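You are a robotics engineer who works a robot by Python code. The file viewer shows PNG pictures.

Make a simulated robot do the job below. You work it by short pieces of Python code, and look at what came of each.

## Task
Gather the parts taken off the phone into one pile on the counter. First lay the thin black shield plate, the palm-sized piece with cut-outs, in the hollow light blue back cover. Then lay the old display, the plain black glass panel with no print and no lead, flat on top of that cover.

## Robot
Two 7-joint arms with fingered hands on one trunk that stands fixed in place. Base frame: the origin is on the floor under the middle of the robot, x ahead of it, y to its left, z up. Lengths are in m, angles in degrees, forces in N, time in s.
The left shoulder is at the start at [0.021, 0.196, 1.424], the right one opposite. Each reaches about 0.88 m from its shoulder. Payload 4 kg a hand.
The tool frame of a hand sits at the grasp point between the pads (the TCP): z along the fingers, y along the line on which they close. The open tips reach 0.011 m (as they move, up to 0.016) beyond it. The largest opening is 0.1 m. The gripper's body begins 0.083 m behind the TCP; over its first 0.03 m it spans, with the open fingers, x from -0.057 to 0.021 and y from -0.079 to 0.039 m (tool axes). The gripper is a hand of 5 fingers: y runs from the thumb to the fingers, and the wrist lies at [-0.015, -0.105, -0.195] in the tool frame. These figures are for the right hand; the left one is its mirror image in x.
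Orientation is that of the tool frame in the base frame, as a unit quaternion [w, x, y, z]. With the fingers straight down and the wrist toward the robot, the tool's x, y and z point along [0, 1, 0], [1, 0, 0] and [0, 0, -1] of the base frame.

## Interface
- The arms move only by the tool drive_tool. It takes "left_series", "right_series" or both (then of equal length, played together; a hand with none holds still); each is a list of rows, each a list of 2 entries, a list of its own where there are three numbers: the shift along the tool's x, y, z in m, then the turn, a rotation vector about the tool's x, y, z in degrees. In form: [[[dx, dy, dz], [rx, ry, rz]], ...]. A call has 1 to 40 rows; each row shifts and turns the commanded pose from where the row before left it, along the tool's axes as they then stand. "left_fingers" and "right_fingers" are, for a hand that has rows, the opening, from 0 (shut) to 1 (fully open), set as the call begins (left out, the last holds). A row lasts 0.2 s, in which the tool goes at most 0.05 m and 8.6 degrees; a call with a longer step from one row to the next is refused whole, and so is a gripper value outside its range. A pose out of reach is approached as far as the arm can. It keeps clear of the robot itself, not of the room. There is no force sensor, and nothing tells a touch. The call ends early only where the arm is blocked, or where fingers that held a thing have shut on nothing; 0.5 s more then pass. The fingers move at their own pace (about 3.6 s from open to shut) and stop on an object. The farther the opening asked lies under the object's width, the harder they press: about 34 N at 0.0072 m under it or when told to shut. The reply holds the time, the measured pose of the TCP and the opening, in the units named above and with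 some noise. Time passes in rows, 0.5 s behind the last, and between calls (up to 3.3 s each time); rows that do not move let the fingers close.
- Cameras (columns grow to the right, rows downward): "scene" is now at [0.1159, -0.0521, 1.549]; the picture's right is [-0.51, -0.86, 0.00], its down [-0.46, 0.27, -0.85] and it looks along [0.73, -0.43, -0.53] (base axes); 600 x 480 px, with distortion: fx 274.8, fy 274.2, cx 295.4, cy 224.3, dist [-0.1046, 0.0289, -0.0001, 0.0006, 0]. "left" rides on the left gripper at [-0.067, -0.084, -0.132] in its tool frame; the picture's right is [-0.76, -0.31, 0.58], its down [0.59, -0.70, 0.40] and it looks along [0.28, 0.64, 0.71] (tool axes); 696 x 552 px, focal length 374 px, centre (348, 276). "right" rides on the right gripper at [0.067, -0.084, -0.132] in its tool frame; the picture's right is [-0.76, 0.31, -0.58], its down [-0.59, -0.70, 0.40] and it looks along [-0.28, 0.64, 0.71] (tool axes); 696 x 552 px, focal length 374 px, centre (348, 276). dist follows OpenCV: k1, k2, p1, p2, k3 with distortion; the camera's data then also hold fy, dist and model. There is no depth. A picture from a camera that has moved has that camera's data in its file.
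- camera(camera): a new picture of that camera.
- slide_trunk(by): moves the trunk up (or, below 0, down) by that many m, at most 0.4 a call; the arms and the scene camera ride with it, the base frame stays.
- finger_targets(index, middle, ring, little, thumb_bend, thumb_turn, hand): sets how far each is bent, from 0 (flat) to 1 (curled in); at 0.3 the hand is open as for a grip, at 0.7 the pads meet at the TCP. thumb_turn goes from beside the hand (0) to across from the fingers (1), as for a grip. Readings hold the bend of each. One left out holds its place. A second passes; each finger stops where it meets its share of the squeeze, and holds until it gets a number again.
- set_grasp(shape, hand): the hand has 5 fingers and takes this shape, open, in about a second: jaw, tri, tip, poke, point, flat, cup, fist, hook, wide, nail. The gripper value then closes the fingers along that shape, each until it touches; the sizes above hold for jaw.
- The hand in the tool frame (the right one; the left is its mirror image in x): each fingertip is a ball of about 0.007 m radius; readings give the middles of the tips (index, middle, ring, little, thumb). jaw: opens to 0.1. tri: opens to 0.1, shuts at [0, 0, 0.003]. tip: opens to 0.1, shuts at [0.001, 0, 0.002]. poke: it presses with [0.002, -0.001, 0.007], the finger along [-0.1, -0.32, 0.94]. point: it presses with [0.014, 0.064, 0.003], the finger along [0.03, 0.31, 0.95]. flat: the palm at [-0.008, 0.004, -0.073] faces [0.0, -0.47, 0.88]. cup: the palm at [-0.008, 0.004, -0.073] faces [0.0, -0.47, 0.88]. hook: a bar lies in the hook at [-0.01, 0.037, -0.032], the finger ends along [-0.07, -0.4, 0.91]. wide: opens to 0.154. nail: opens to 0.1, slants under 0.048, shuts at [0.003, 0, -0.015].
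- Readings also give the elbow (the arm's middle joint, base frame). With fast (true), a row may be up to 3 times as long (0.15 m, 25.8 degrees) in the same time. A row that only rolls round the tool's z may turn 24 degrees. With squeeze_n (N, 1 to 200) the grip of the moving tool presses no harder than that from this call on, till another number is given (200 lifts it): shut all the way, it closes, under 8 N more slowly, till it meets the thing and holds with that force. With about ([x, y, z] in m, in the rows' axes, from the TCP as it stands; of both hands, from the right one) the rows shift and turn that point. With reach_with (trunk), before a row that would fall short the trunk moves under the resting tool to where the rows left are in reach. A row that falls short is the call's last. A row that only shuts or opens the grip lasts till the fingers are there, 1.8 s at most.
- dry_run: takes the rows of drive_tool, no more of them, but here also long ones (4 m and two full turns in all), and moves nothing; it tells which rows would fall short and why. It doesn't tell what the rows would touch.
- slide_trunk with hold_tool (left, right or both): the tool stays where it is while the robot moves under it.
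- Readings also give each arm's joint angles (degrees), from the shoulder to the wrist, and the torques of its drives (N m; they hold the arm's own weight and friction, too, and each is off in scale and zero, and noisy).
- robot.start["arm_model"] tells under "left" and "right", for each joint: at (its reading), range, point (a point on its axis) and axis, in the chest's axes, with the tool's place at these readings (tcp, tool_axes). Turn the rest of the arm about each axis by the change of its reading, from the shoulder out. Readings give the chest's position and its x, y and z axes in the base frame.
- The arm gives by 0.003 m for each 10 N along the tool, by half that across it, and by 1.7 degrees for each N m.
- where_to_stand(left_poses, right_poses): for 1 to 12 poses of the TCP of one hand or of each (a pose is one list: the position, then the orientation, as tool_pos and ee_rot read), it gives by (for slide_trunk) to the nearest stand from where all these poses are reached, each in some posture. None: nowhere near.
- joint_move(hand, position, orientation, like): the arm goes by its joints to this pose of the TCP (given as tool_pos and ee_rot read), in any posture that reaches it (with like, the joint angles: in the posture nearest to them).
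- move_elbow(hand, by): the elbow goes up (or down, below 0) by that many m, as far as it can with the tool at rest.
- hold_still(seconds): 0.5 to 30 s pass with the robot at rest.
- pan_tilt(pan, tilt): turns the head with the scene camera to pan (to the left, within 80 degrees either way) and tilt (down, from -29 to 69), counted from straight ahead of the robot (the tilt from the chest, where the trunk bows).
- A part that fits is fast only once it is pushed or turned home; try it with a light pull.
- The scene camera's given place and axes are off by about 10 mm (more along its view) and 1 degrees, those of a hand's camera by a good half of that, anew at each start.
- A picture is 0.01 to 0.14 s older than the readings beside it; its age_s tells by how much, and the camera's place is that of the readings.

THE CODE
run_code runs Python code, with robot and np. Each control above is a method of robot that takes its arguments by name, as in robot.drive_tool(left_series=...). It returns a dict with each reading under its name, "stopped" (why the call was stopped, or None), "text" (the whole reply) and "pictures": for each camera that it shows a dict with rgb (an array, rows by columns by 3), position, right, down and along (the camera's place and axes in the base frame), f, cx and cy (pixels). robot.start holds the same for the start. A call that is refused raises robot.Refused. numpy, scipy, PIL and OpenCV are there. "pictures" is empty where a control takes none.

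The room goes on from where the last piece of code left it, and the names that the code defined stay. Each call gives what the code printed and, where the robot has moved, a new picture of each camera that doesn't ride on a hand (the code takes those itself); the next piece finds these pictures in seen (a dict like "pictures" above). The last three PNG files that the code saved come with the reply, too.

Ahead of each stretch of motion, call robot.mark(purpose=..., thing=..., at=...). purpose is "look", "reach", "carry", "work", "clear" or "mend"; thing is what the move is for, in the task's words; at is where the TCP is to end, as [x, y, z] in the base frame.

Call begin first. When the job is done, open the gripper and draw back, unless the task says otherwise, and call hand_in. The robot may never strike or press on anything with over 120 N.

Request:
begin()

```text
The code runs in /workdir/runs/start0.
time_s: 0.0
left_tool_pos: [0.3084, -0.0527, 1.103]
left_ee_rot: [0.0, 0.707, 0.707, 0.0]
left_finger_gap: 0.0997
left_shape: jaw
left_bend: [0.3, 0.3, 0.3, 0.3, 0.3, 0.98]
left_fingertips: [[-0.0064, 0.0547, -0.0003], [0.0114, 0.0573, 0.0039], [0.0277, 0.0579, -0.0003], [0.043, 0.0533, -0.0211], [-0.0001, -0.0581, 0.0027]]
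left_joint angles: [2.3, -4.6, -51.5, 132.7, -31.2, -109.3, 33.4]
left_joint torques: [5.67, -6.24, 0.49, 5.95, -0.29, 0.85, 0.06]
left_elbow: [0.052, 0.1465, 1.084]
right_tool_pos: [0.4153, -0.4937, 1.0946]
right_ee_rot: [0.0, 0.707, 0.707, 0.0]
right_finger_gap: 0.0998
right_shape: jaw
right_bend: [0.3, 0.3, 0.3, 0.3, 0.3, 0.98]
right_fingertips: [[0.0058, 0.0536, 0.0006], [-0.0113, 0.0564, 0.0042], [-0.0279, 0.0564, -0.0006], [-0.0434, 0.0533, -0.0215], [-0.0004, -0.0585, 0.0031]]
right_joint angles: [-36.2, 74.6, 24.8, 106.3, 66.4, -45.4, 13.3]
right_joint torques: [6.77, 12.17, 7.59, 2.24, -0.13, 0.69, -0.07]
right_elbow: [-0.0019, -0.53, 1.3441]
trunk travel left (down, up): [-0.62, 0.126]
chest position: [0.0013, -0.0007, 1.4238]
chest axes: [[1.0, -0.0003, -0.0037], [0.0003, 1.0, 0.0002], [0.0037, -0.0002, 1.0]]
head pan, tilt: [-30.4, 32.0]
at 0 s; pictures: scene
```

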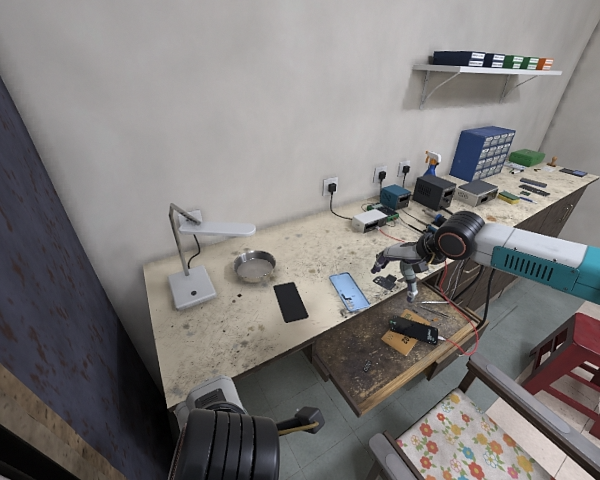

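```python
from PIL import Image
import cv2
print(robot.start.keys())
print(robot.start['arm_model'])
P={}
for c in ['scene','left','right']:
    r=robot.camera(camera=c)
    P[c]=r['pictures'][c]
    print({k:v for k,v in P[c].items() if k!='rgb'})
im=Image.fromarray(P['scene']['rgb']).crop((250,220,490,380)).resize((1440,960),Image.BICUBIC); im.save('a.png')
Image.fromarray(P['left']['rgb']).save('l.png')
Image.fromarray(P['right']['rgb']).save('r.png')
```

```text
dict_keys(['stopped', 'text', 'time_s', 'left_tool_pos', 'left_ee_rot', 'left_finger_gap', 'left_shape', 'left_bend', 'left_fingertips', 'left_joint angles', 'left_joint torques', 'left_elbow', 'right_tool_pos', 'right_ee_rot', 'right_finger_gap', 'right_shape', 'right_bend', 'right_fingertips', 'right_joint angles', 'right_joint torques', 'right_elbow', 'trunk travel left (down, up)', 'chest position', 'chest axes', 'head pan, tilt', 'pictures', 'arm_model'])
{'left': {'at': [2.31, -4.58, -51.53, 132.66, -31.21, -109.3, 33.39], 'range': [[-66.0, 170.0], [-23.0, 147.0], [-147.0, 147.0], [2.0, 144.0], [-164.0, 164.0], [-115.0, 115.0], [-172.0, 172.0]], 'point': [[0.0196, 0.1255, 0.0003], [0.0196, 0.1965, 0.0002], [0.0238, 0.1882, -0.1023], [0.0524, 0.1452, -0.3389], [0.1094, 0.0747, -0.2844], [0.2015, -0.0372, -0.125], [0.2348, -0.0372, -0.1688]], 'axis': [[0.0, -1.0, 0.0002], [0.9992, 0.0, 0.0407], [-0.0405, 0.0801, 0.996], [-0.7843, -0.6202, 0.018], [-0.4278, 0.5196, -0.7396], [-0.4379, -0.835, -0.3332], [-0.6049, -0.0005, 0.7963]], 'slides': [False, False, False, False, False, False, False], 'tcp': [0.3075, -0.0521, -0.3196], 'tool_axes': [[-0.0003, 1.0, 0.0004], [1.0, 0.0003, 0.0038], [0.0038, 0.0004, -1.0]]}, 'right': {'at': [-36.24, 74.6, 24.83, 106.31, 66.35, -45.35, 13.34], 'range': [[-66.0, 170.0], [-23.0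, 147.0], [-147.0, 147.0], [2.0, 144.0], [-164.0, 164.0], [-115.0, 115.0], [-172.0, 172.0]], 'point': [[0.0196, -0.1249, 0.0003], [0.0196, -0.1959, 0.0003], [0.0034, -0.2952, -0.0217], [-0.0047, -0.5302, -0.0795], [0.098, -0.5427, -0.1019], [0.3083, -0.5075, -0.1323], [0.3416, -0.5075, -0.1761]], 'axis': [[0.0, -1.0, 0.0002], [-0.8067, 0.0001, 0.5909], [-0.157, -0.9641, -0.2141], [0.1783, -0.2409, 0.954], [0.9764, 0.1636, -0.1411], [0.1833, -0.973, 0.1405], [0.6048, -0.001, -0.7964]], 'slides': [False, False, False, False, False, False, False], 'tcp': [0.4143, -0.4927, -0.3269], 'tool_axes': [[0.0004, 1.0, -0.0009], [1.0, -0.0004, 0.0038], [0.0038, -0.0009, -1.0]]}}
{'position': array([ 0.1159, -0.0521,  1.549 ]), 'right': array([-0.5057, -0.8627,  0.    ]), 'down': array([-0.4578,  0.2683, -0.8476]), 'along': array([ 0.7313, -0.4286, -0.5306]), 'f': 274.8, 'cx': 295.4, 'cy': 224.3, 'fy': 274.2, 'dist': array([-1.046e-01,  2.890e-02, -1.000e-04,  6.000e-04,  0.000e+00]), 'model': 'radial', 'age_s': 0.02}
{'position': array([ 0.2234, -0.1196,  1.2317]), 'right': array([-0.3075, -0.7564, -0.5773]), 'down': array([-0.7031,  0.5894, -0.3978]), 'along': array([ 0.6412,  0.2836, -0.713 ]), 'f': 374.4, 'cx': 348.0, 'cy': 276.0, 'age_s': 0.022}
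{'position': array([ 0.3293, -0.4264,  1.2268]), 'right': array([ 0.306 , -0.7576,  0.5766]), 'down': array([-0.7044, -0.5876, -0.3982]), 'along': array([ 0.6405, -0.2844, -0.7134]), 'f': 374.4, 'cx': 348.0, 'cy': 276.0, 'age_s': 0.049}
at 0 s; pictures: a.png, l.png, r.png
```

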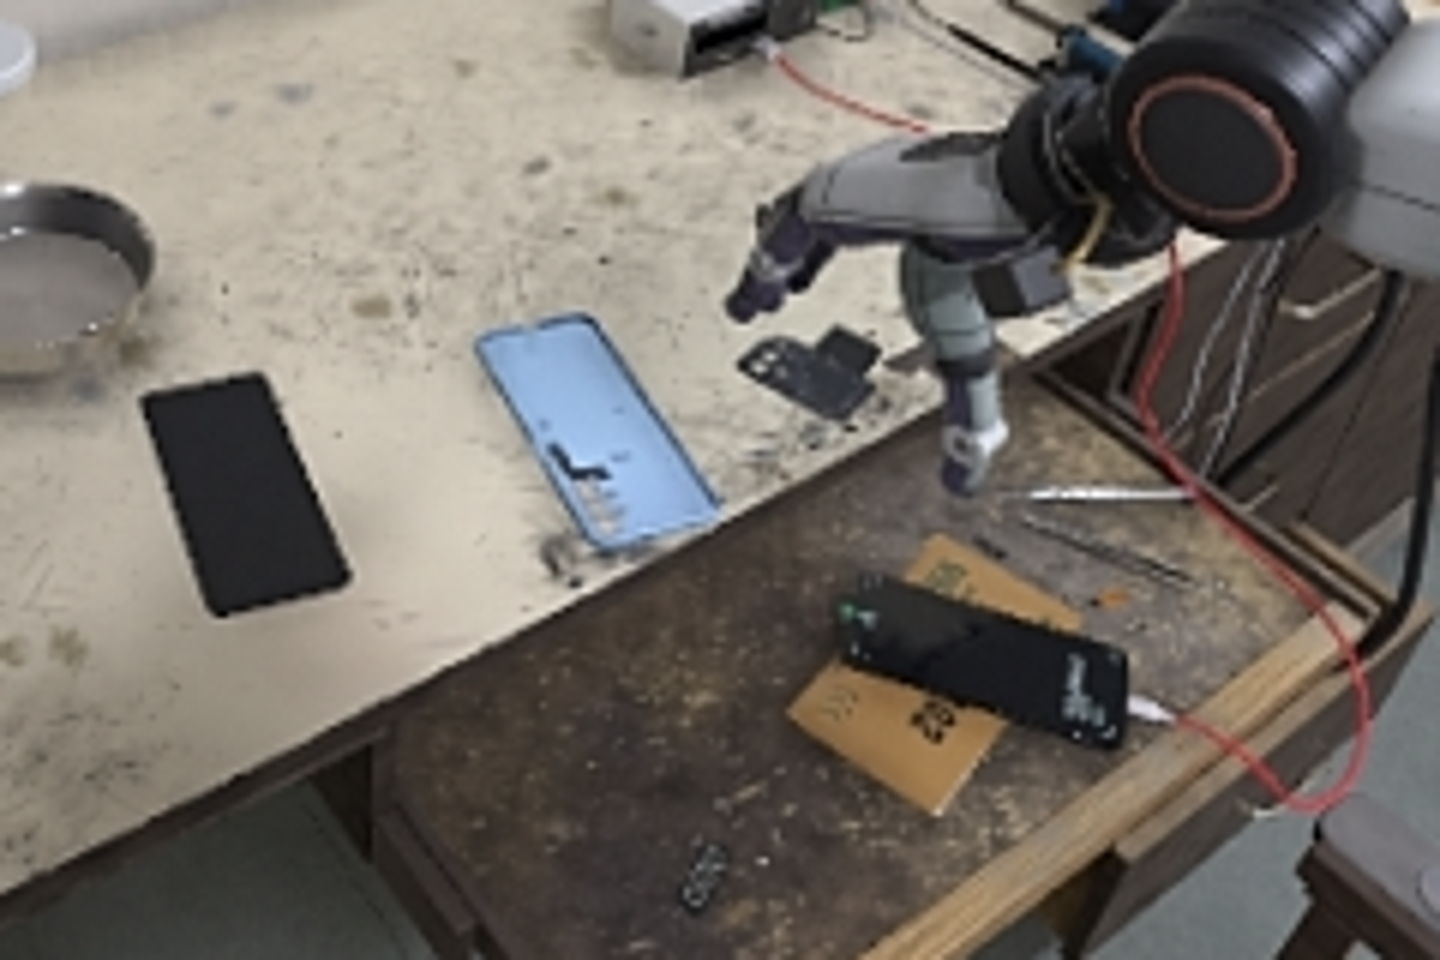

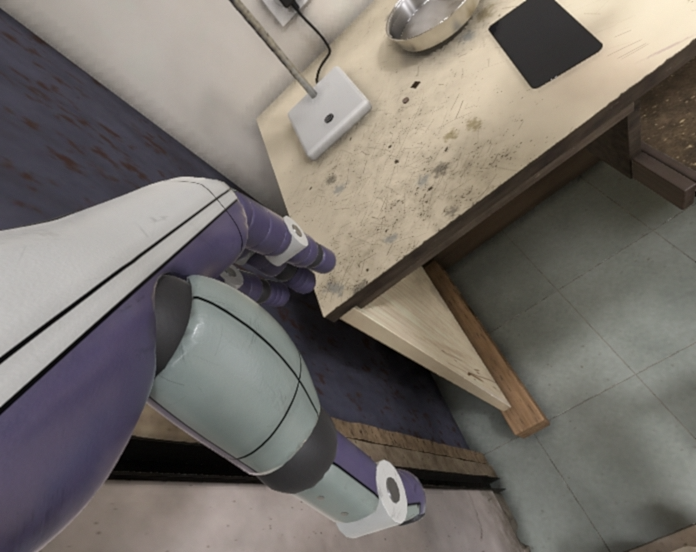

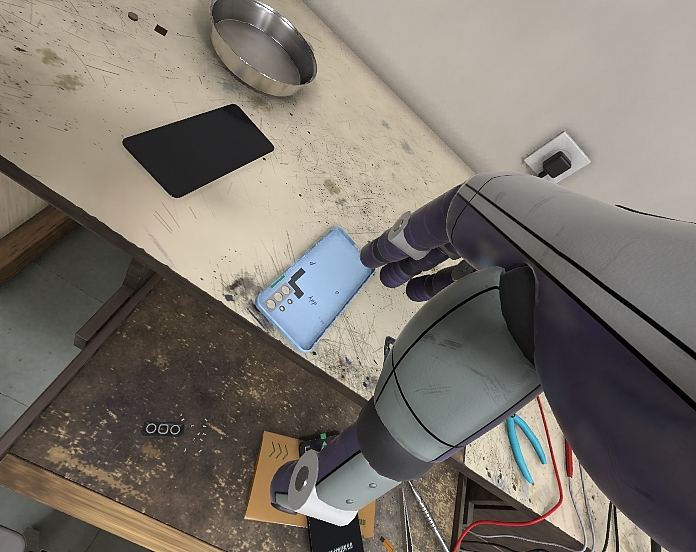

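```python
from scipy.spatial.transform import Rotation as R
def ray(p,uv):
    u,v=uv
    if 'dist' in p:
        K=np.array([[p['f'],0,p['cx']],[0,p['fy'],p['cy']],[0,0,1]])
        x,y=cv2.undistortPointsIter(np.array([[[u,v]]],float),K,np.array(p['dist']),None,None,(3,100,1e-9))[0,0]
    else:
        x,y=(u-p['cx'])/p['f'],(v-p['cy'])/p['f']
    d=x*p['right']+y*p['down']+p['along']
    return np.array(p['position']),d/np.linalg.norm(d)
def onz(p,uv,z):
    o,d=ray(p,uv); return o+d*(z-o[2])/d[2]
def proj(p,X):
    X=np.atleast_2d(X)-p['position']
    c=np.stack([X@p['right'],X@p['down'],X@p['along']],1)
    K=np.array([[p['f'],0,p['cx']],[0,p.get('fy',p['f']),p['cy']],[0,0,1]])
    return cv2.projectPoints(c,np.zeros(3),np.zeros(3),K,np.array(p.get('dist',np.zeros(5)),float))[0][:,0]
def tri(obs):
    A=np.zeros((3,3));b=np.zeros(3);rs=[ray(p,uv) for p,uv in obs]
    for o,d in rs:
        M=np.eye(3)-np.outer(d,d);A+=M;b+=M@o
    X=np.linalg.solve(A,b)
    return X,[round(float(np.linalg.norm(np.cross(X-o,d))),4) for o,d in rs]
def crop(p,box,s,name,step=10):
    from PIL import ImageDraw
    rgb=p['rgb'] if isinstance(p,dict) else p
    im=Image.fromarray(rgb).crop(box).resize(((box[2]-box[0])*s,(box[3]-box[1])*s),Image.BICUBIC)
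    d=ImageDraw.Draw(im)
    for u in range((box[0]//step+1)*step,box[2],step):
        x=(u-box[0]+.5)*s; d.line([(x,0),(x,8)],fill=(255,0,0)); d.text((x+2,8),str(u),fill=(255,0,0))
    for v in range((box[1]//step+1)*step,box[3],step):
        y=(v-box[1]+.5)*s; d.line([(0,y),(8,y)],fill=(255,0,0)); d.text((10,y-4),str(v),fill=(255,0,0))
    im.save(name)
def ortho(p,z,xr,yr,res,name=None,step=0.02):
    # top view: up=+x, left=+y
    from PIL import ImageDraw
    xs=np.arange(xr[1],xr[0],-res); ys=np.arange(yr[1],yr[0],-res)
    Y,X=np.meshgrid(ys,xs)
    uv=proj(p,np.stack([X.ravel(),Y.ravel(),np.full(X.size,z)],1)).reshape(X.shape+(2,)).astype(np.float32)
    out=cv2.remap(p['rgb'],uv[...,0],uv[...,1],cv2.INTER_CUBIC)
    im=Image.fromarray(out); d=ImageDraw.Draw(im)
    for x in np.arange(np.ceil(xr[0]/step)*step,xr[1],step):
        r=(xr[1]-x)/res; d.text((2,r-5),'%.2f'%x,fill=(255,0,0))
        for y in np.arange(np.ceil(yr[0]/step)*step,yr[1],step):
            c=(yr[1]-y)/res; d.line([(c-2,r),(c+2,r)],fill=(255,0,0)); d.line([(c,r-2),(c,r+2)],fill=(255,0,0))
    for y in np.arange(np.ceil(yr[0]/step)*step,yr[1],step):
        c=(yr[1]-y)/res; d.text((c-12,2),'%.2f'%y,fill=(255,0,0))
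    if name: im.save(name)
    return im
np.set_printoptions(precision=4,suppress=True)
S,L,Rr=P['scene'],P['left'],P['right']
def a(u,v): return (250+u/6-.5,220+v/6-.5)
print('disp near-left',tri([(S,a(212,618)),(Rr,(121,142)),(L,(534,89))]))
print('disp near-right',tri([(S,a(355,583)),(Rr,(176,199)),(L,(604,46))]))
print('disp far-left',tri([(S,a(137,396)),(Rr,(235,102)),(L,(487,29))]))
print('disp far-right',tri([(S,a(266,369)),(Rr,(276,149))]))
print('cover far-left',tri([(S,a(472,338)),(Rr,(337,225))]))
print('cover near-left',tri([(S,a(602,556)),(Rr,(253,301))]))
print('cover near-right',tri([(S,a(727,516)),(Rr,(305,353))]))
crop(Rr,(220,200,420,380),6,'a.png')
crop(S,(360,262,410,302),20,'b.png',5)
```

```text
disp near-left (array([ 0.5822, -0.2861,  0.8894]), [0.0051, 0.005, 0.0013])
disp near-right (array([ 0.5656, -0.3574,  0.8892]), [0.0056, 0.0053, 0.0014])
disp far-left (array([ 0.7381, -0.3225,  0.889 ]), [0.0059, 0.0078, 0.0035])
disp far-right (array([ 0.7139, -0.3959,  0.8963]), [0.006, 0.006])
cover far-left (array([ 0.6754, -0.5119,  0.8968]), [0.0065, 0.0065])
cover near-left (array([ 0.5185, -0.4763,  0.8877]), [0.007, 0.007])
cover near-right (array([ 0.5082, -0.5542,  0.8798]), [0.0059, 0.0059])
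at 0 s; pictures: a.png, b.png
```

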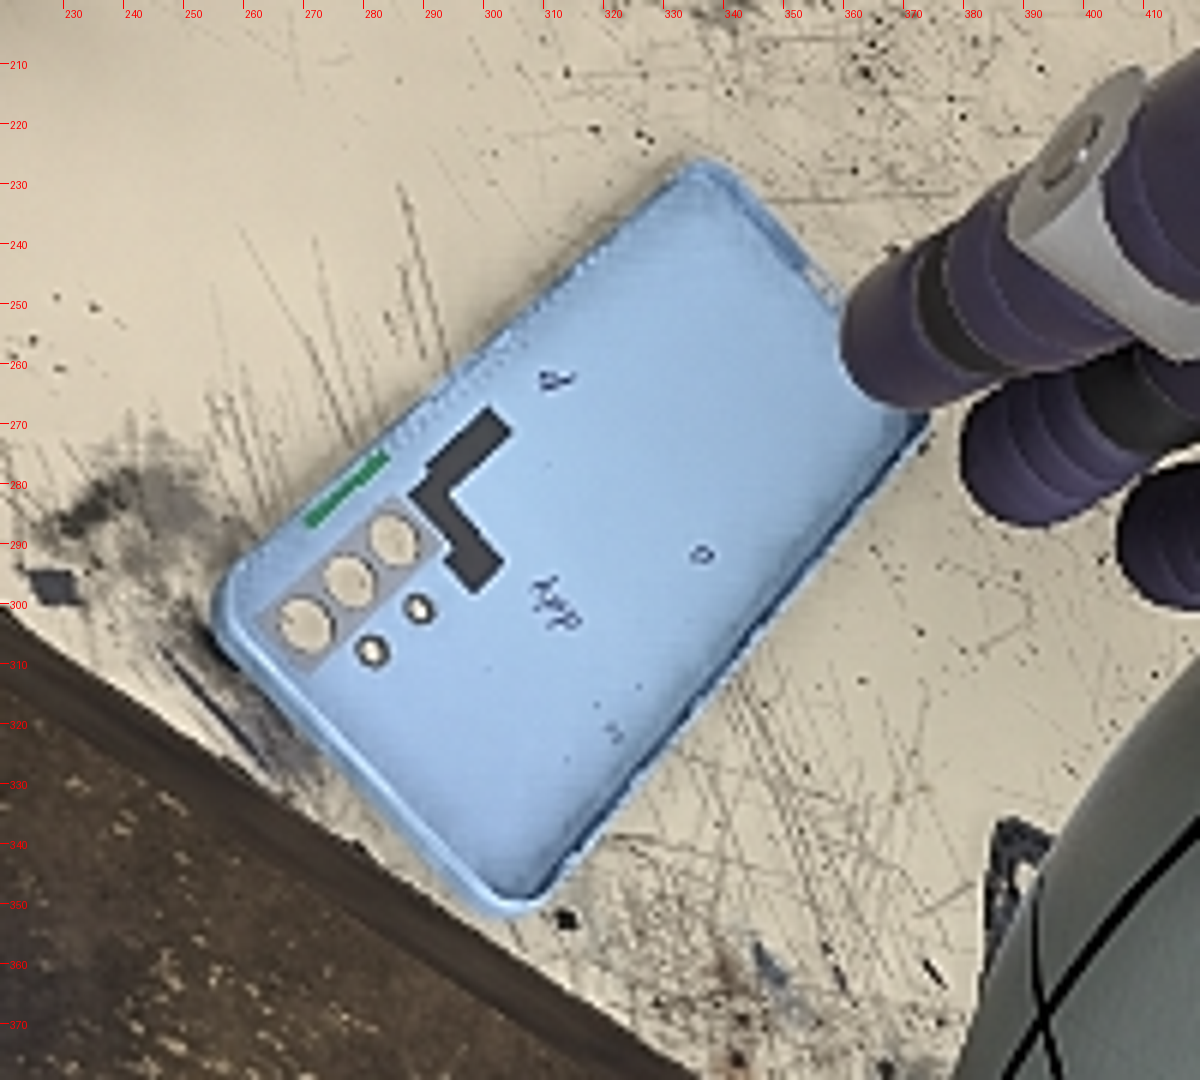

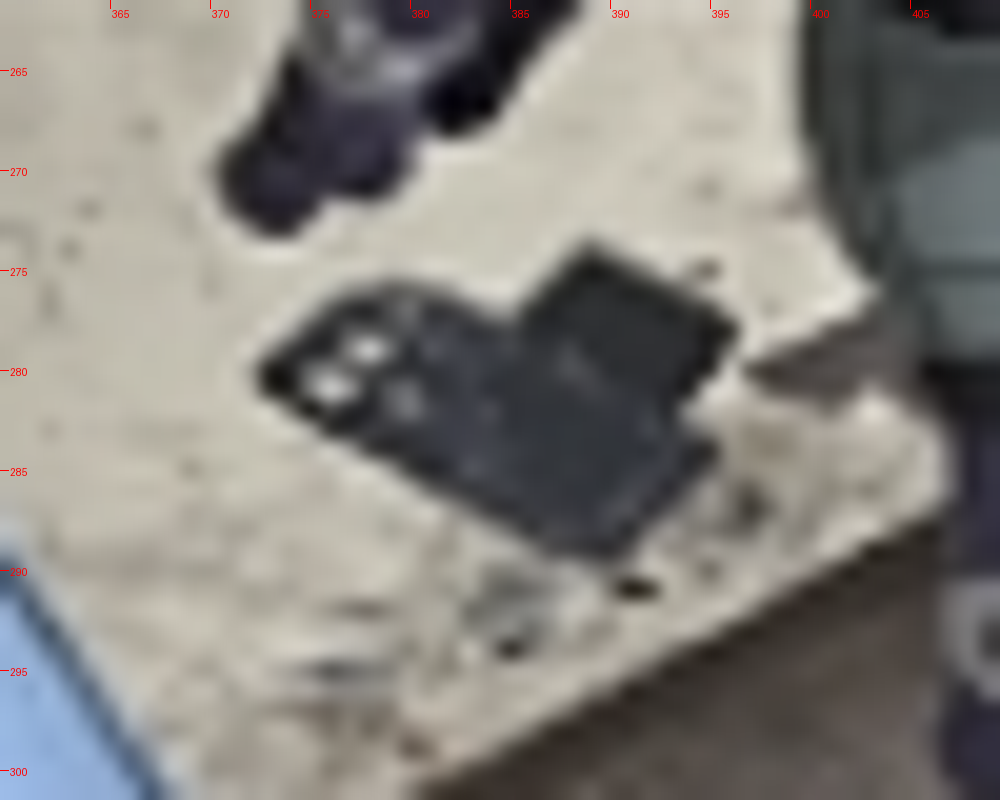

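```python
def avg(c,n=6):
    ps=[robot.camera(camera=c)['pictures'][c] for i in range(n)]
    p=dict(ps[0]); p['rgb']=np.mean([q['rgb'] for q in ps],0).round().astype(np.uint8)
    for k in ['position','right','down','along']: p[k]=np.mean([q[k] for q in ps],0)
    return p
S=avg('scene');Rr=avg('right');L=avg('left')
ortho(S,0.888,(0.45,0.80),(-0.80,-0.24),0.0004,'a.png')
ortho(Rr,0.888,(0.45,0.80),(-0.80,-0.24),0.0004,'b.png')
ortho(L,0.888,(0.45,0.80),(-0.80,-0.24),0.0004,'c.png')
print(robot.camera(camera='right')['text'])
```

```text
taken
at 0 s; pictures: a.png, b.png, c.png
```

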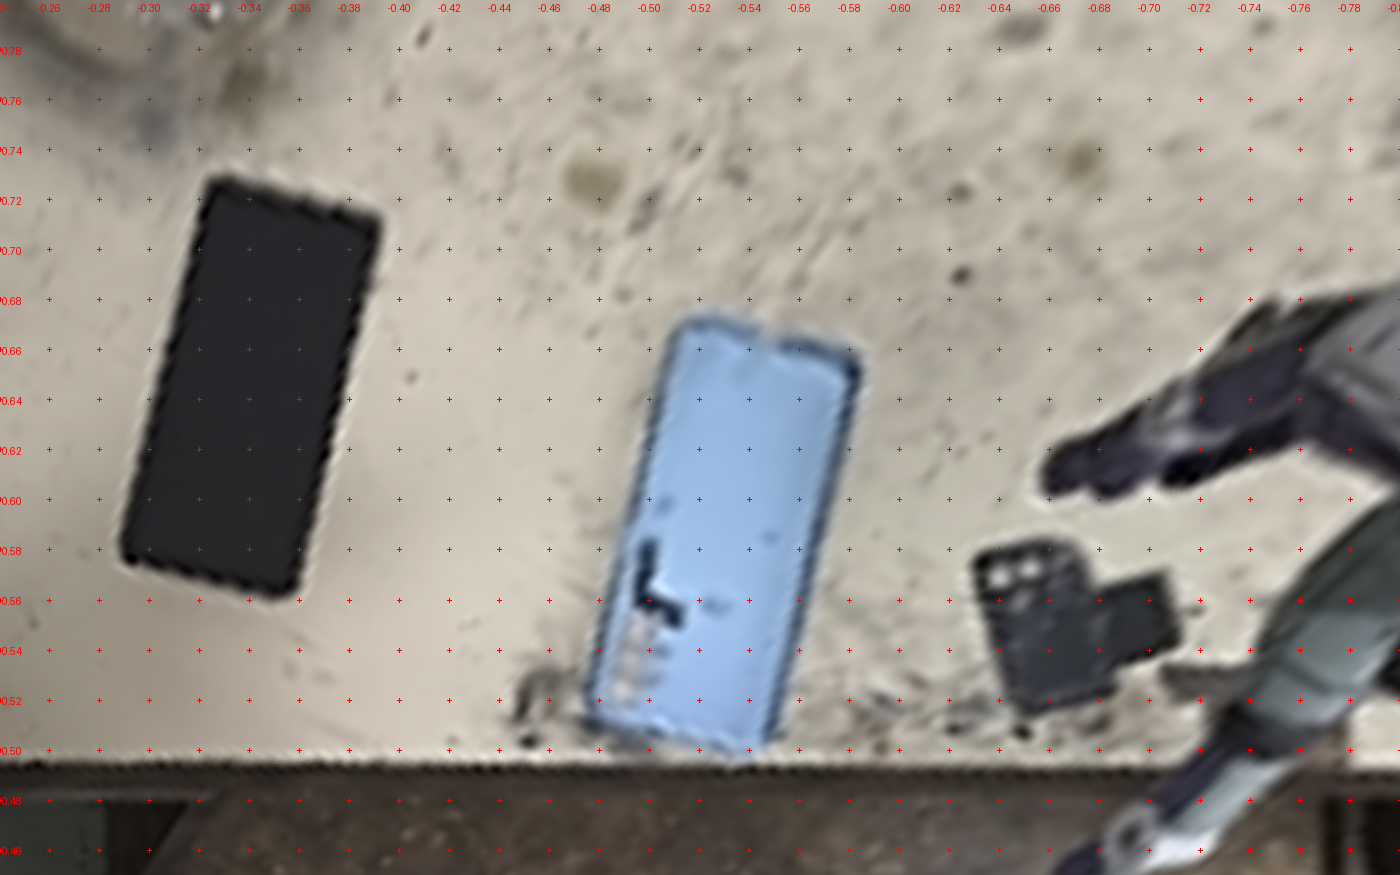

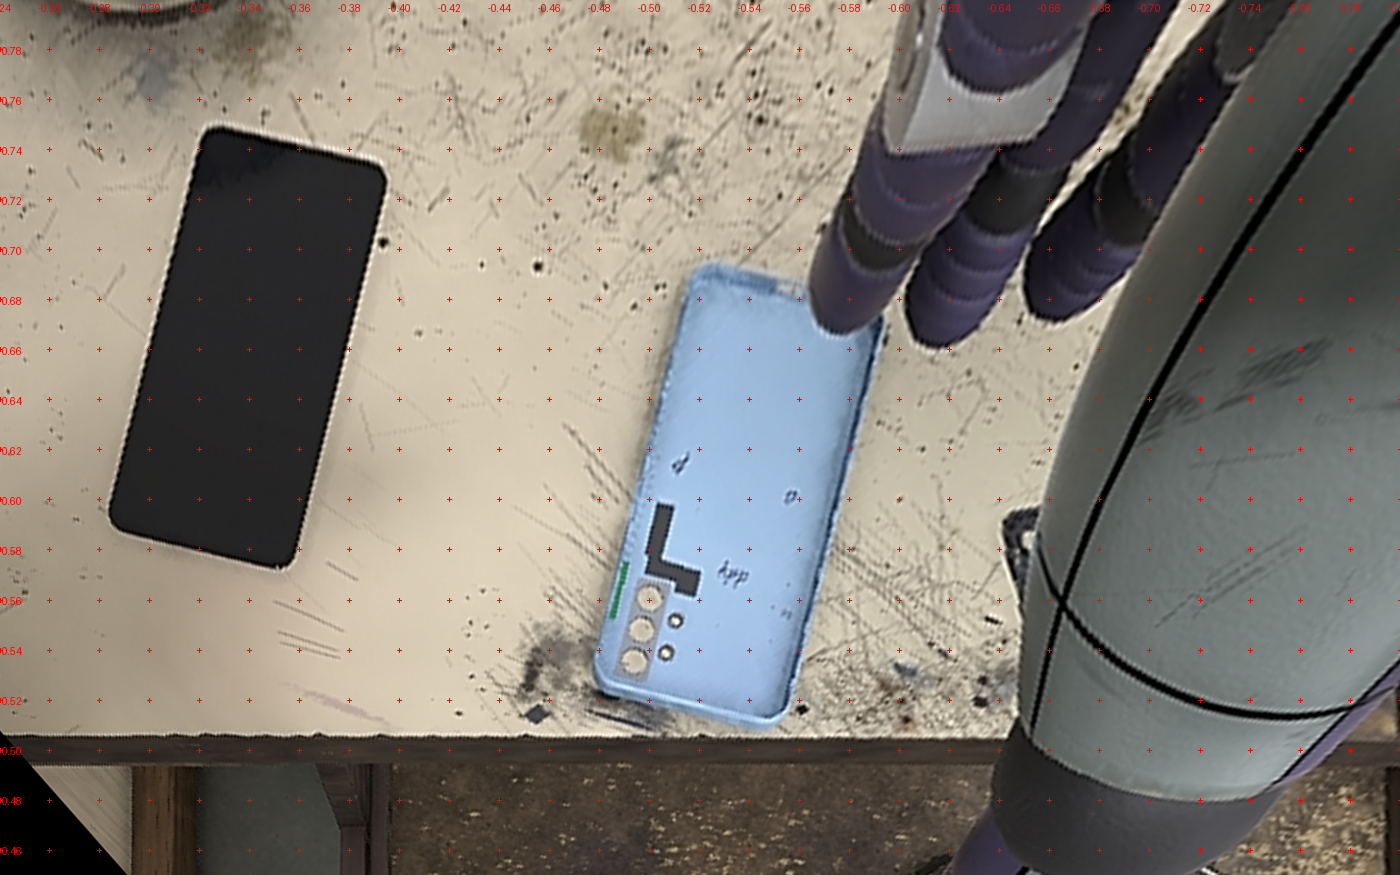

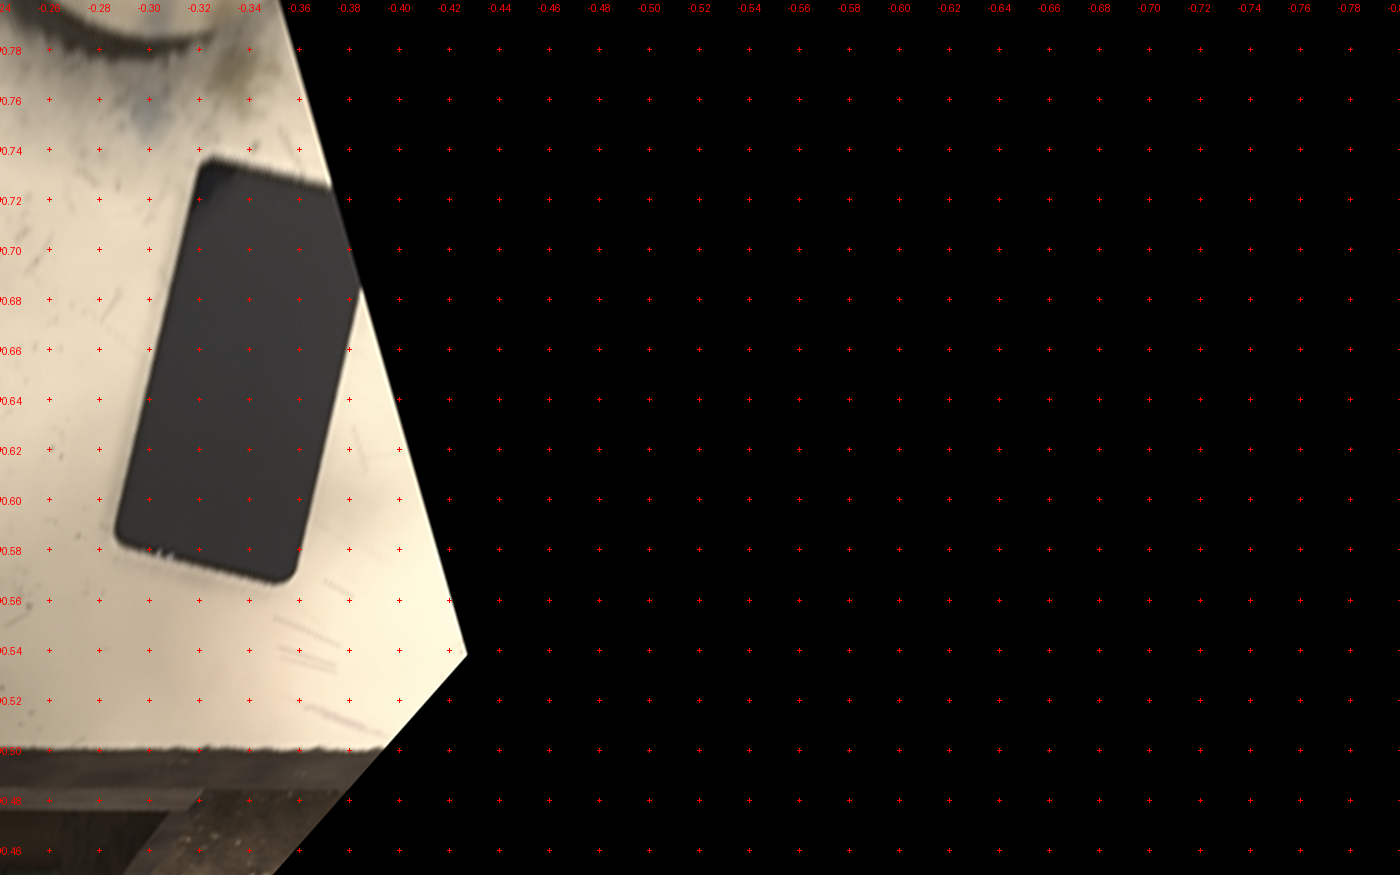

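```python
def Rdown(head):
    h=np.radians(head); y=np.array([np.cos(h),np.sin(h),0]); z=np.array([0,0,-1.]); return R.from_matrix(np.stack([np.cross(y,z),y,z],1))
def q(Rm):
    x,y,z,w=Rm.as_quat(); return [float(w),float(x),float(y),float(z)]
def fromq(qq): return R.from_quat([qq[1],qq[2],qq[3],qq[0]])
def pose(p,Rm): return [float(v) for v in p]+q(Rm)
cands={'plate':pose([0.56,-0.655,0.895],Rdown(-74)),'plate_up':pose([0.56,-0.655,0.98],Rdown(-74)),'plate_in':pose([0.58,-0.52,0.90],Rdown(-13)),
'd-103':pose([0.655,-0.34,0.9],Rdown(-103)),'c-103':pose([0.59,-0.53,0.9],Rdown(-103)),'d77':pose([0.655,-0.34,0.9],Rdown(77)),'c77':pose([0.59,-0.53,0.9],Rdown(77))}
for k,v in cands.items():
    try: print(k,robot.where_to_stand(right_poses=[v])['text'])
    except Exception as e: print(k,e)
for ks in [['plate','plate_up','plate_in','d-103','c-103'],['plate','plate_up','plate_in','d77','c77']]:
    print(ks,robot.where_to_stand(right_poses=[cands[k] for k in ks])['text'])
for k in ['d-103','c-103']:
    print('left',k,robot.where_to_stand(left_poses=[cands[k]])['text'])
crop(Rr,(110,90,290,210),8,'a.png')
crop(L,(470,0,620,100),9,'b.png')
```

```text
plate by: -0.4
plate_up by: -0.3
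plate_in by: -0.3
d-103 by: -0.5
c-103 by: -0.5
d77 by: -0.5
c77 by: None
['plate', 'plate_up', 'plate_in', 'd-103', 'c-103'] by: -0.4
['plate', 'plate_up', 'plate_in', 'd77', 'c77'] by: None
left d-103 by: None
left c-103 by: None
at 0 s; pictures: scene, a.png, b.png
```

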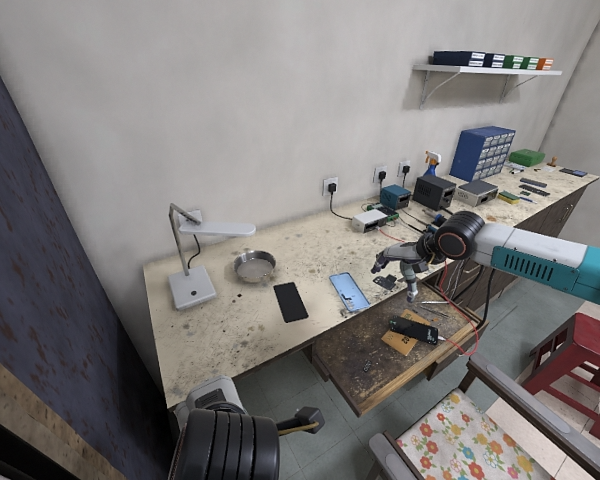

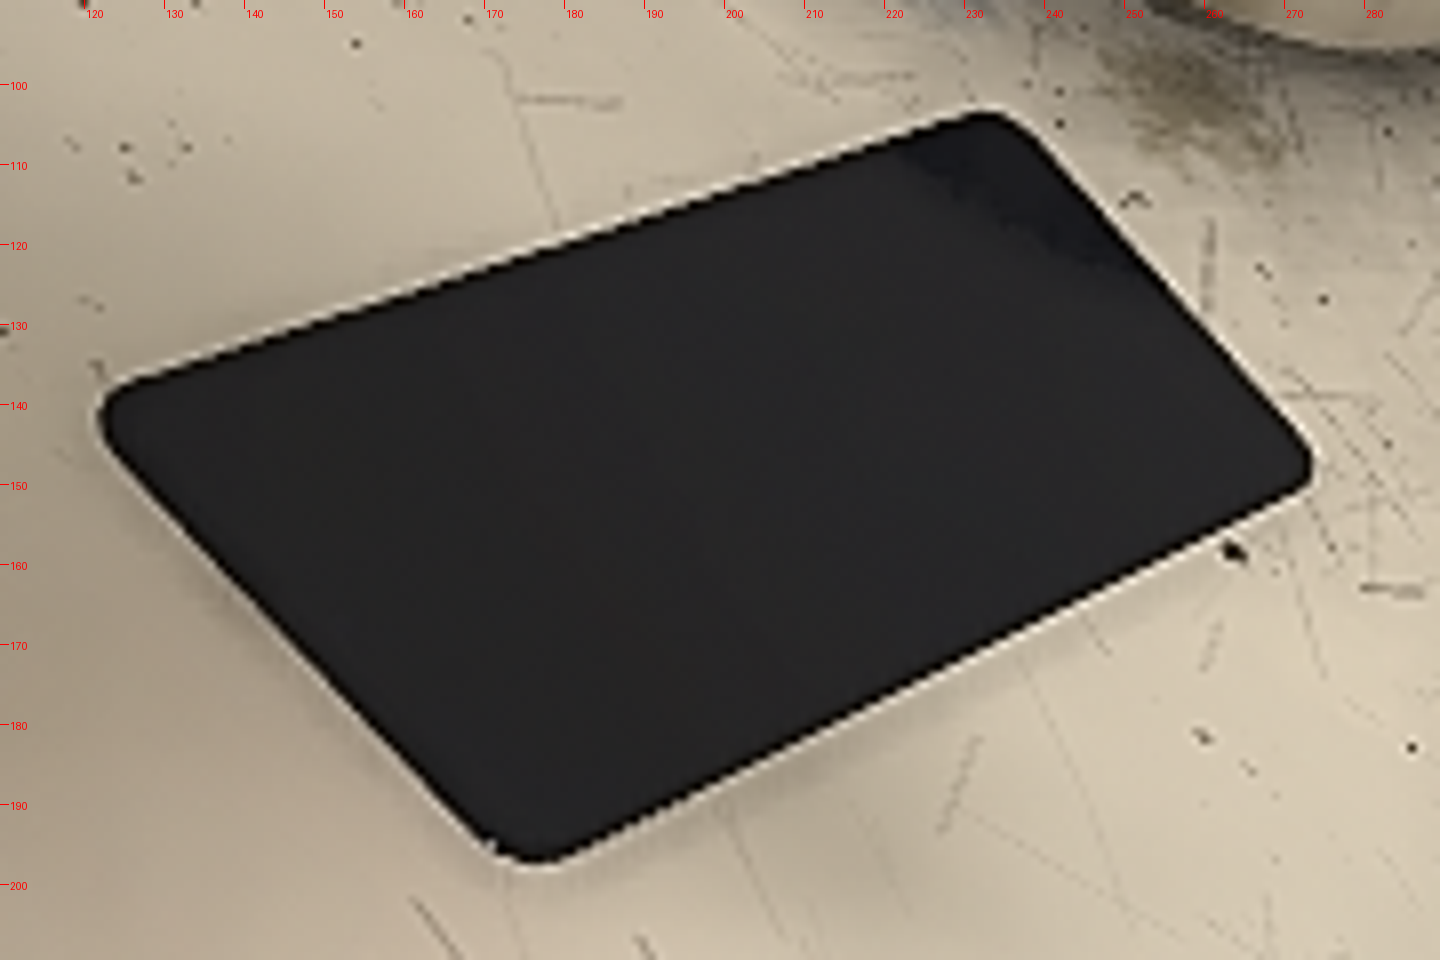

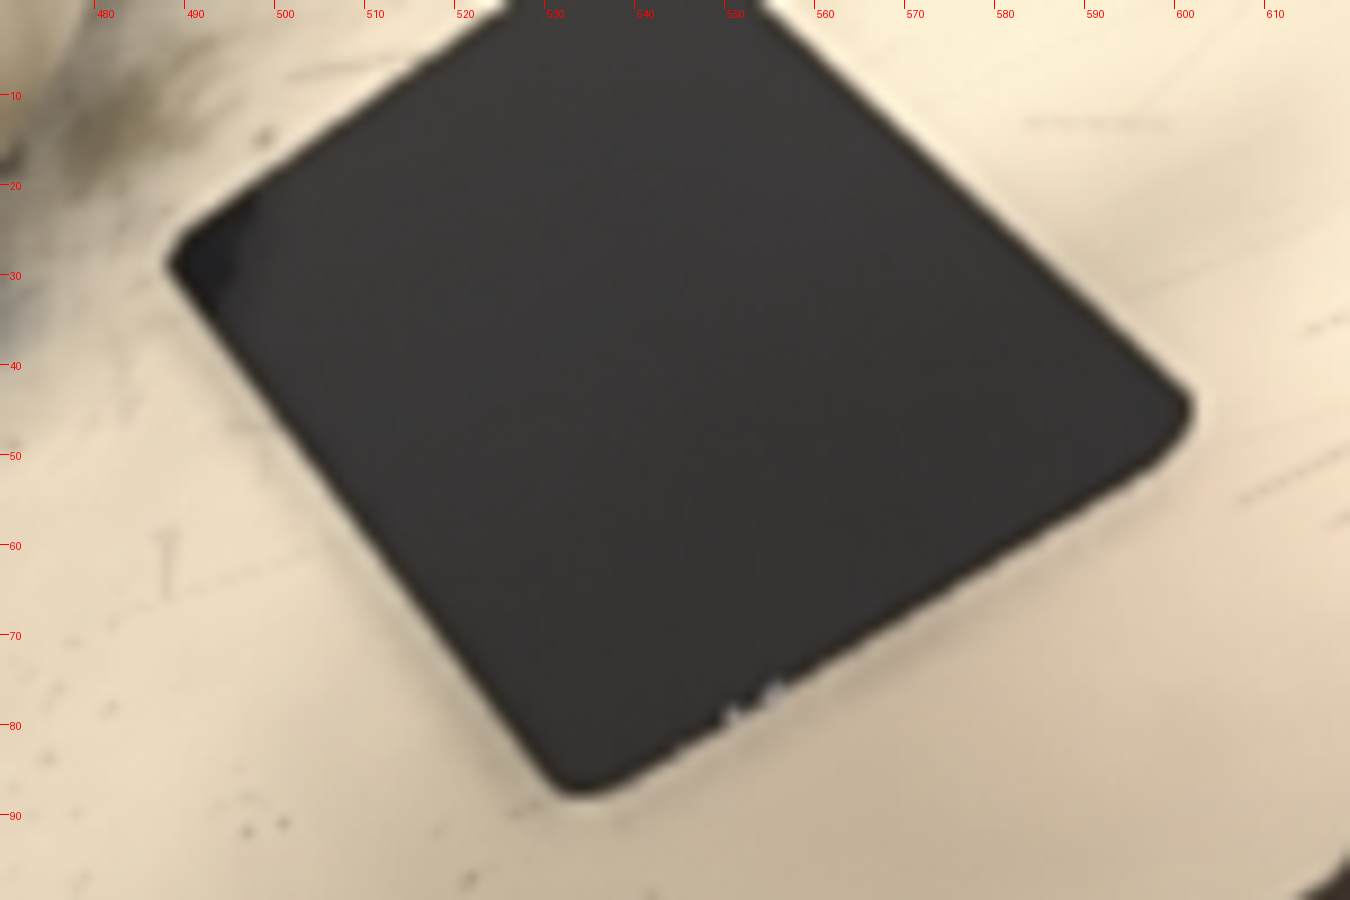

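```python
from scipy.optimize import least_squares
AM=robot.start['arm_model']
def fk(hand,j,pts=False):
    m=AM[hand]; Rm=np.eye(3); t=np.zeros(3); out=[]
    for i in range(7):
        ax=np.array(m['axis'][i]); ax/=np.linalg.norm(ax); p=np.array(m['point'][i])
        out.append(Rm@p+t)
        Ri=R.from_rotvec(ax*np.radians(j[i]-m['at'][i])).as_matrix()
        t=Rm@(p-Ri@p)+t; Rm=Rm@Ri
    res=(Rm@np.array(m['tcp'])+t, Rm@np.array(m['tool_axes']).T)
    return res+(np.array(out),) if pts else res
def ik(hand,p,Rm,cp,cR,j0=None,n=6):
    m=AM[hand]; lo,hi=np.array(m['range']).T
    pt=cR.T@(np.array(p)-cp); Rt=cR.T@Rm.as_matrix()
    def f(j):
        a,b=fk(hand,j); return np.r_[(a-pt),0.2*R.from_matrix(b@Rt.T).as_rotvec()]
    best=None; rng=np.random.default_rng(0)
    for k in range(n):
        s=np.array(m['at'] if j0 is None else j0) if k==0 else rng.uniform(lo,hi)*0.7
        r=least_squares(f,np.clip(s,lo+3,hi-3),bounds=(lo+2,hi-2),max_nfev=60,x_scale=50)
        e=np.linalg.norm(r.fun)
        if best is None or e<best[0]: best=(e,r.x)
        if e<1e-4: break
    return best
cp=np.array(robot.start['chest position']); cR=np.array(robot.start['chest axes']).T
for dz in [-0.15,-0.25,-0.35]:
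    for k,v in cands.items():
        e,j=ik('right',v[:3],fromq(v[3:]),cp+[0,0,dz],cR,n=2); print(dz,k,round(e,4),j.round(0))
```

```text
-0.15 plate 0.0 [ 51.  48. -38.  40.  25. -65.  66.]
-0.15 plate_up 0.0 [ 56.  54. -39.  51.  28. -76.  64.]
-0.15 plate_in 0.0 [ 39.  59. -40.  69.  57. -48.  17.]
-0.15 d-103 0.004 [  76.    8. -106.   11.   70.  -84.  112.]
-0.15 c-103 0.0105 [ 72.  22. -48.   4.  16. -77.  93.]
-0.15 d77 0.0226 [  77.   25. -122.   11.  -17.   73.   75.]
-0.15 c77 0.0477 [ 70.  41. -67.  11. -68.  81.  65.]
-0.25 plate 0.0 [ 62.  57. -52.  52.  36. -76.  68.]
-0.25 plate_up 0.0 [-60. 128.  26.  55.  91. -57.  77.]
-0.25 plate_in 0.0 [-54. 133.   4.  76. 130. -12.  12.]
-0.25 d-103 0.0084 [ 82.   5. -58.   4.  22. -94. 102.]
-0.25 c-103 0.0 [  61.   35.  -30.   49.    6. -104.   90.]
-0.25 d77 0.0099 [  85.   26. -113.   11.  -29.   83.   81.]
-0.25 c77 0.0359 [  85.   43. -114.   11.  -29.   87.   67.]
-0.35 plate 0.0 [-56. 131.  17.  55.  98. -54.  76.]
-0.35 plate_up 0.0 [-48. 136.  10.  51. 108. -59.  67.]
-0.35 plate_in 0.0 [-48. 117.  30.  78.  98. -39.  24.]
-0.35 d-103 0.0 [  94.   21.  -97.   37.   64. -107.  114.]
-0.35 c-103 0.0003 [  74.   41.  -46.   51.   19. -112.   91.]
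-0.35 d77 0.0071 [ 92.  27. -90.  11. -53.  92.  88.]
-0.35 c77 0.0335 [  87.   39.  -11.   11. -132.  103.   73.]
at 0 s; pictures: none, as the robot has not moved
```

```python
from scipy.optimize import minimize
def ikm(hand,p,Rm,cp,cR,starts):
    m=AM[hand]; lo,hi=np.array(m['range']).T
    pt=cR.T@(np.array(p)-cp); Rt=cR.T@Rm.as_matrix()
    def f(j):
        a,b=fk(hand,j); mg=np.minimum(j-lo,hi-j)
        return np.r_[(a-pt)*1000,200*R.from_matrix(b@Rt.T).as_rotvec(),0.02*np.maximum(0,25-mg)]
    out=[]
    for s in starts:
        r=least_squares(f,np.clip(s,lo+3,hi-3),bounds=(lo,hi),max_nfev=150,x_scale=50)
        out.append((round(np.linalg.norm(r.fun[:6]),1),r.x.round(0)))
    return out
for dz in [-0.22,-0.28,-0.34,-0.40]:
    for k,(p,h) in {'plate':([.56,-.655,.9],-74),'d':([.655,-.34,.9],-103),'dup':([.655,-.34,.94],-103),'c':([.59,-.53,.94],-103)}.items():
        print(dz,k,*ikm('right',p,Rdown(h),cp+[0,0,dz],cR,[[70,40,-50,45,20,-90,90],[-50,125,20,55,95,-60,80]]))
```

```text
-0.22 plate (np.float64(0.0), array([ 57.,  55., -45.,  50.,  32., -74.,  67.])) (np.float64(16.1), array([-66., 138.,   0.,  59., 107., -33.,  88.]))
-0.22 d (np.float64(0.0), array([  88.,   16., -120.,   30.,   83.,  -90.,  119.])) (np.float64(83.5), array([-66., 147.,  33.,  78.,  93., -65., 140.]))
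-0.22 dup (np.float64(0.0), array([  93.,   18., -123.,   35.,   86.,  -92.,  119.])) (np.float64(69.8), array([-66., 147.,  38.,  75.,  93., -72., 137.]))
-0.22 c (np.float64(0.0), array([  91.,   44., -107.,   49.,   66.,  -90.,  111.])) (np.float64(17.4), array([-66., 147.,  14.,  60., 107., -64., 117.]))
-0.28 plate (np.float64(0.0), array([ 59.,  55., -36.,  54.,  27., -82.,  61.])) (np.float64(0.0), array([-64., 132.,  16.,  54.,  99., -48.,  80.]))
-0.28 d (np.float64(0.0), array([  95.,   18., -123.,   36.,   86.,  -94.,  119.])) (np.float64(64.1), array([-66., 147.,  41.,  74.,  92., -76., 135.]))
-0.28 dup (np.float64(0.0), array([  99.,   19., -124.,   38.,   88.,  -96.,  118.])) (np.float64(54.6), array([-66., 147.,  46.,  71.,  91., -83., 133.]))
-0.28 c (np.float64(0.0), array([ 103.,   43., -121.,   51.,   76.,  -90.,  110.])) (np.float64(0.4), array([-66., 147.,  22.,  52., 106., -76., 110.]))
-0.34 plate (np.float64(0.0), array([ 63.,  54., -31.,  55.,  23., -89.,  56.])) (np.float64(0.0), array([-57., 130.,  19.,  55.,  97., -55.,  76.]))
-0.34 d (np.float64(0.0), array([ 101.,   18., -124.,   38.,   88.,  -98.,  117.])) (np.float64(51.0), array([-66., 147.,  49.,  69.,  90., -86., 131.]))
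-0.34 dup (np.float64(0.0), array([ 105.,   18., -125.,   36.,   89., -100.,  114.])) (np.float64(45.8), array([-66., 147.,  55.,  66.,  87., -93., 128.]))
-0.34 c (np.float64(0.0), array([ 109.,   42., -124.,   50.,   78.,  -94.,  106.])) (np.float64(0.0), array([-64., 143.,  36.,  50.,  94., -86., 106.]))
-0.4 plate (np.float64(0.0), array([ 80.,  58., -53.,  53.,  35., -90.,  58.])) (np.float64(0.0), array([-53., 130.,  23.,  53.,  95., -62.,  71.]))
-0.4 d (np.float64(0.0), array([ 106.,   17., -125.,   35.,   90., -101.,  112.])) (np.float64(44.2), array([-66., 147.,  58.,  65.,  86., -96., 126.]))
-0.4 dup (np.float64(0.0), array([ 108.,   15., -126.,   29.,   90., -104.,  108.])) (np.float64(43.2), array([ -66.,  147.,   64.,   63.,   82., -101.,  123.]))
-0.4 c (np.float64(0.0), array([ 113.,   41., -122.,   46.,   77.,  -99.,  101.])) (np.float64(0.0), array([-60., 144.,  38.,  46.,  93., -92., 101.]))
at 0 s; pictures: none, as the robot has not moved
```

```python
VIEWS=[dict(p=Rr,pos=np.array(robot.start['right_tool_pos']),rot=fromq(robot.start['right_ee_rot']),tips=np.array(robot.start['right_fingertips']))]
S0,L0=S,L
robot.mark(purpose='reach',thing='shield plate',at=[0.56,-0.655,0.97])
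st=robot.slide_trunk(by=-0.28,hold_tool='right')
print(st['text'])
```

```text
time_s: 4.6
left_tool_pos: [0.3071, -0.0525, 0.8226]
left_ee_rot: [0.0, 0.707, 0.707, 0.0]
left_finger_gap: 0.0997
left_shape: jaw
left_bend: [0.3, 0.3, 0.3, 0.3, 0.3, 0.98]
left_fingertips: [[-0.0064, 0.0547, -0.0003], [0.0114, 0.0573, 0.0039], [0.0277, 0.0579, -0.0003], [0.043, 0.0533, -0.0211], [-0.0001, -0.0581, 0.0027]]
left_joint angles: [8.0, -1.7, -57.0, 135.7, -31.9, -112.9, 37.8]
left_joint torques: [4.44, -5.27, 0.59, 5.76, -0.24, 0.89, 0.11]
left_elbow: [0.0797, 0.1614, 0.7975]
right_tool_pos: [0.4138, -0.4926, 1.094]
right_ee_rot: [0.0, 0.707, 0.707, 0.0]
right_finger_gap: 0.0998
right_shape: jaw
right_bend: [0.3, 0.3, 0.3, 0.3, 0.3, 0.98]
right_fingertips: [[0.0058, 0.0536, 0.0006], [-0.0113, 0.0564, 0.0042], [-0.0279, 0.0564, -0.0006], [-0.0434, 0.0533, -0.0215], [-0.0004, -0.0585, 0.0031]]
right_joint angles: [-25.1, 81.2, 63.7, 109.1, 85.5, -87.4, 11.2]
right_joint torques: [6.36, 13.32, 6.55, 0.35, -0.22, 0.75, -0.06]
right_elbow: [0.0447, -0.5402, 1.112]
trunk travel left (down, up): [-0.34, 0.406]
chest position: [0.0286, 0.0, 1.1442]
chest axes: [[0.9957, -0.0002, -0.0927], [0.0002, 1.0, 0.0002], [0.0927, -0.0002, 0.9957]]
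head pan, tilt: [-30.4, 32.0]
at 5 s; pictures: scene
```

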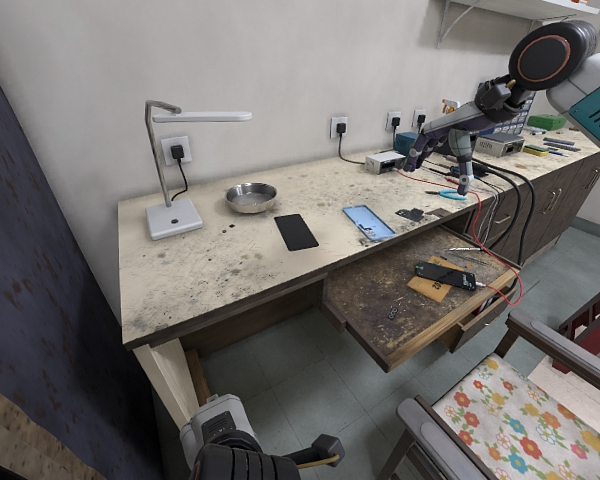

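```python
S1=avg('scene'); L1=avg('left')
crop(S1,(330,170,490,260),9,'a.png')
cp=np.array(st['chest position']); cR=np.array(st['chest axes']).T
def rows_for(p0,R0,wps):
    # wps: list of (pos,Rot) absolute, one per row
    rows=[];p=np.array(p0,float);Rc=R0
    for pp,RR in wps:
        rows.append([Rc.inv().apply(np.array(pp)-p).tolist(),np.degrees((Rc.inv()*RR).as_rotvec()).tolist()]); p=np.array(pp,float);Rc=RR
    return rows
def line(p0,R0,p1,R1,n=None,vmax=0.035,wmax=7.5,ease=True):
    p0=np.array(p0,float);p1=np.array(p1,float); rv=(R0.inv()*R1).as_rotvec()
    k=1.3 if ease else 1
    if n is None: n=max(1,int(np.ceil(k*max(np.linalg.norm(p1-p0)/vmax,np.degrees(np.linalg.norm(rv))/wmax))))
    out=[]
    for i in range(1,n+1):
        t=i/n; s=(0.4*t+0.6*(3*t*t-2*t**3)) if ease else t
        out.append((p0+s*(p1-p0),R0*R.from_rotvec(s*rv)))
    return out
p0=np.array(st['right_tool_pos']);R0=fromq(st['right_ee_rot'])
w=line(p0,R0,[0.565,-0.655,0.985],Rdown(-74))+line([0.565,-0.655,0.985],Rdown(-74),[0.565,-0.655,0.895],Rdown(-74))
print(robot.dry_run(right_series=rows_for(p0,R0,w))['text'])
w+= [([0.565,-0.655,0.94],Rdown(-74)),([0.58,-0.52,0.94],Rdown(-13)),([0.58,-0.52,0.90],Rdown(-13)),([0.58,-0.52,0.96],Rdown(-13)),([0.655,-0.34,0.96],Rdown(-103)),([0.655,-0.34,0.9],Rdown(-103)),([0.655,-0.34,0.93],Rdown(-103)),([0.59,-0.53,0.93],Rdown(-103))]
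print(robot.dry_run(right_series=rows_for(p0,R0,w))['text'])
```

```text
every row is in reach
right fingertips at the last pose, as now bent (base frame): [[0.587, -0.707, 0.896], [0.571, -0.713, 0.892], [0.554, -0.718, 0.896], [0.539, -0.718, 0.917], [0.55, -0.6, 0.893]]
every row is in reach
right fingertips at the last pose, as now bent (base frame): [[0.584, -0.585, 0.931], [0.567, -0.583, 0.927], [0.551, -0.58, 0.931], [0.537, -0.572, 0.952], [0.604, -0.474, 0.928]]
at 5 s; pictures: scene, a.png
```

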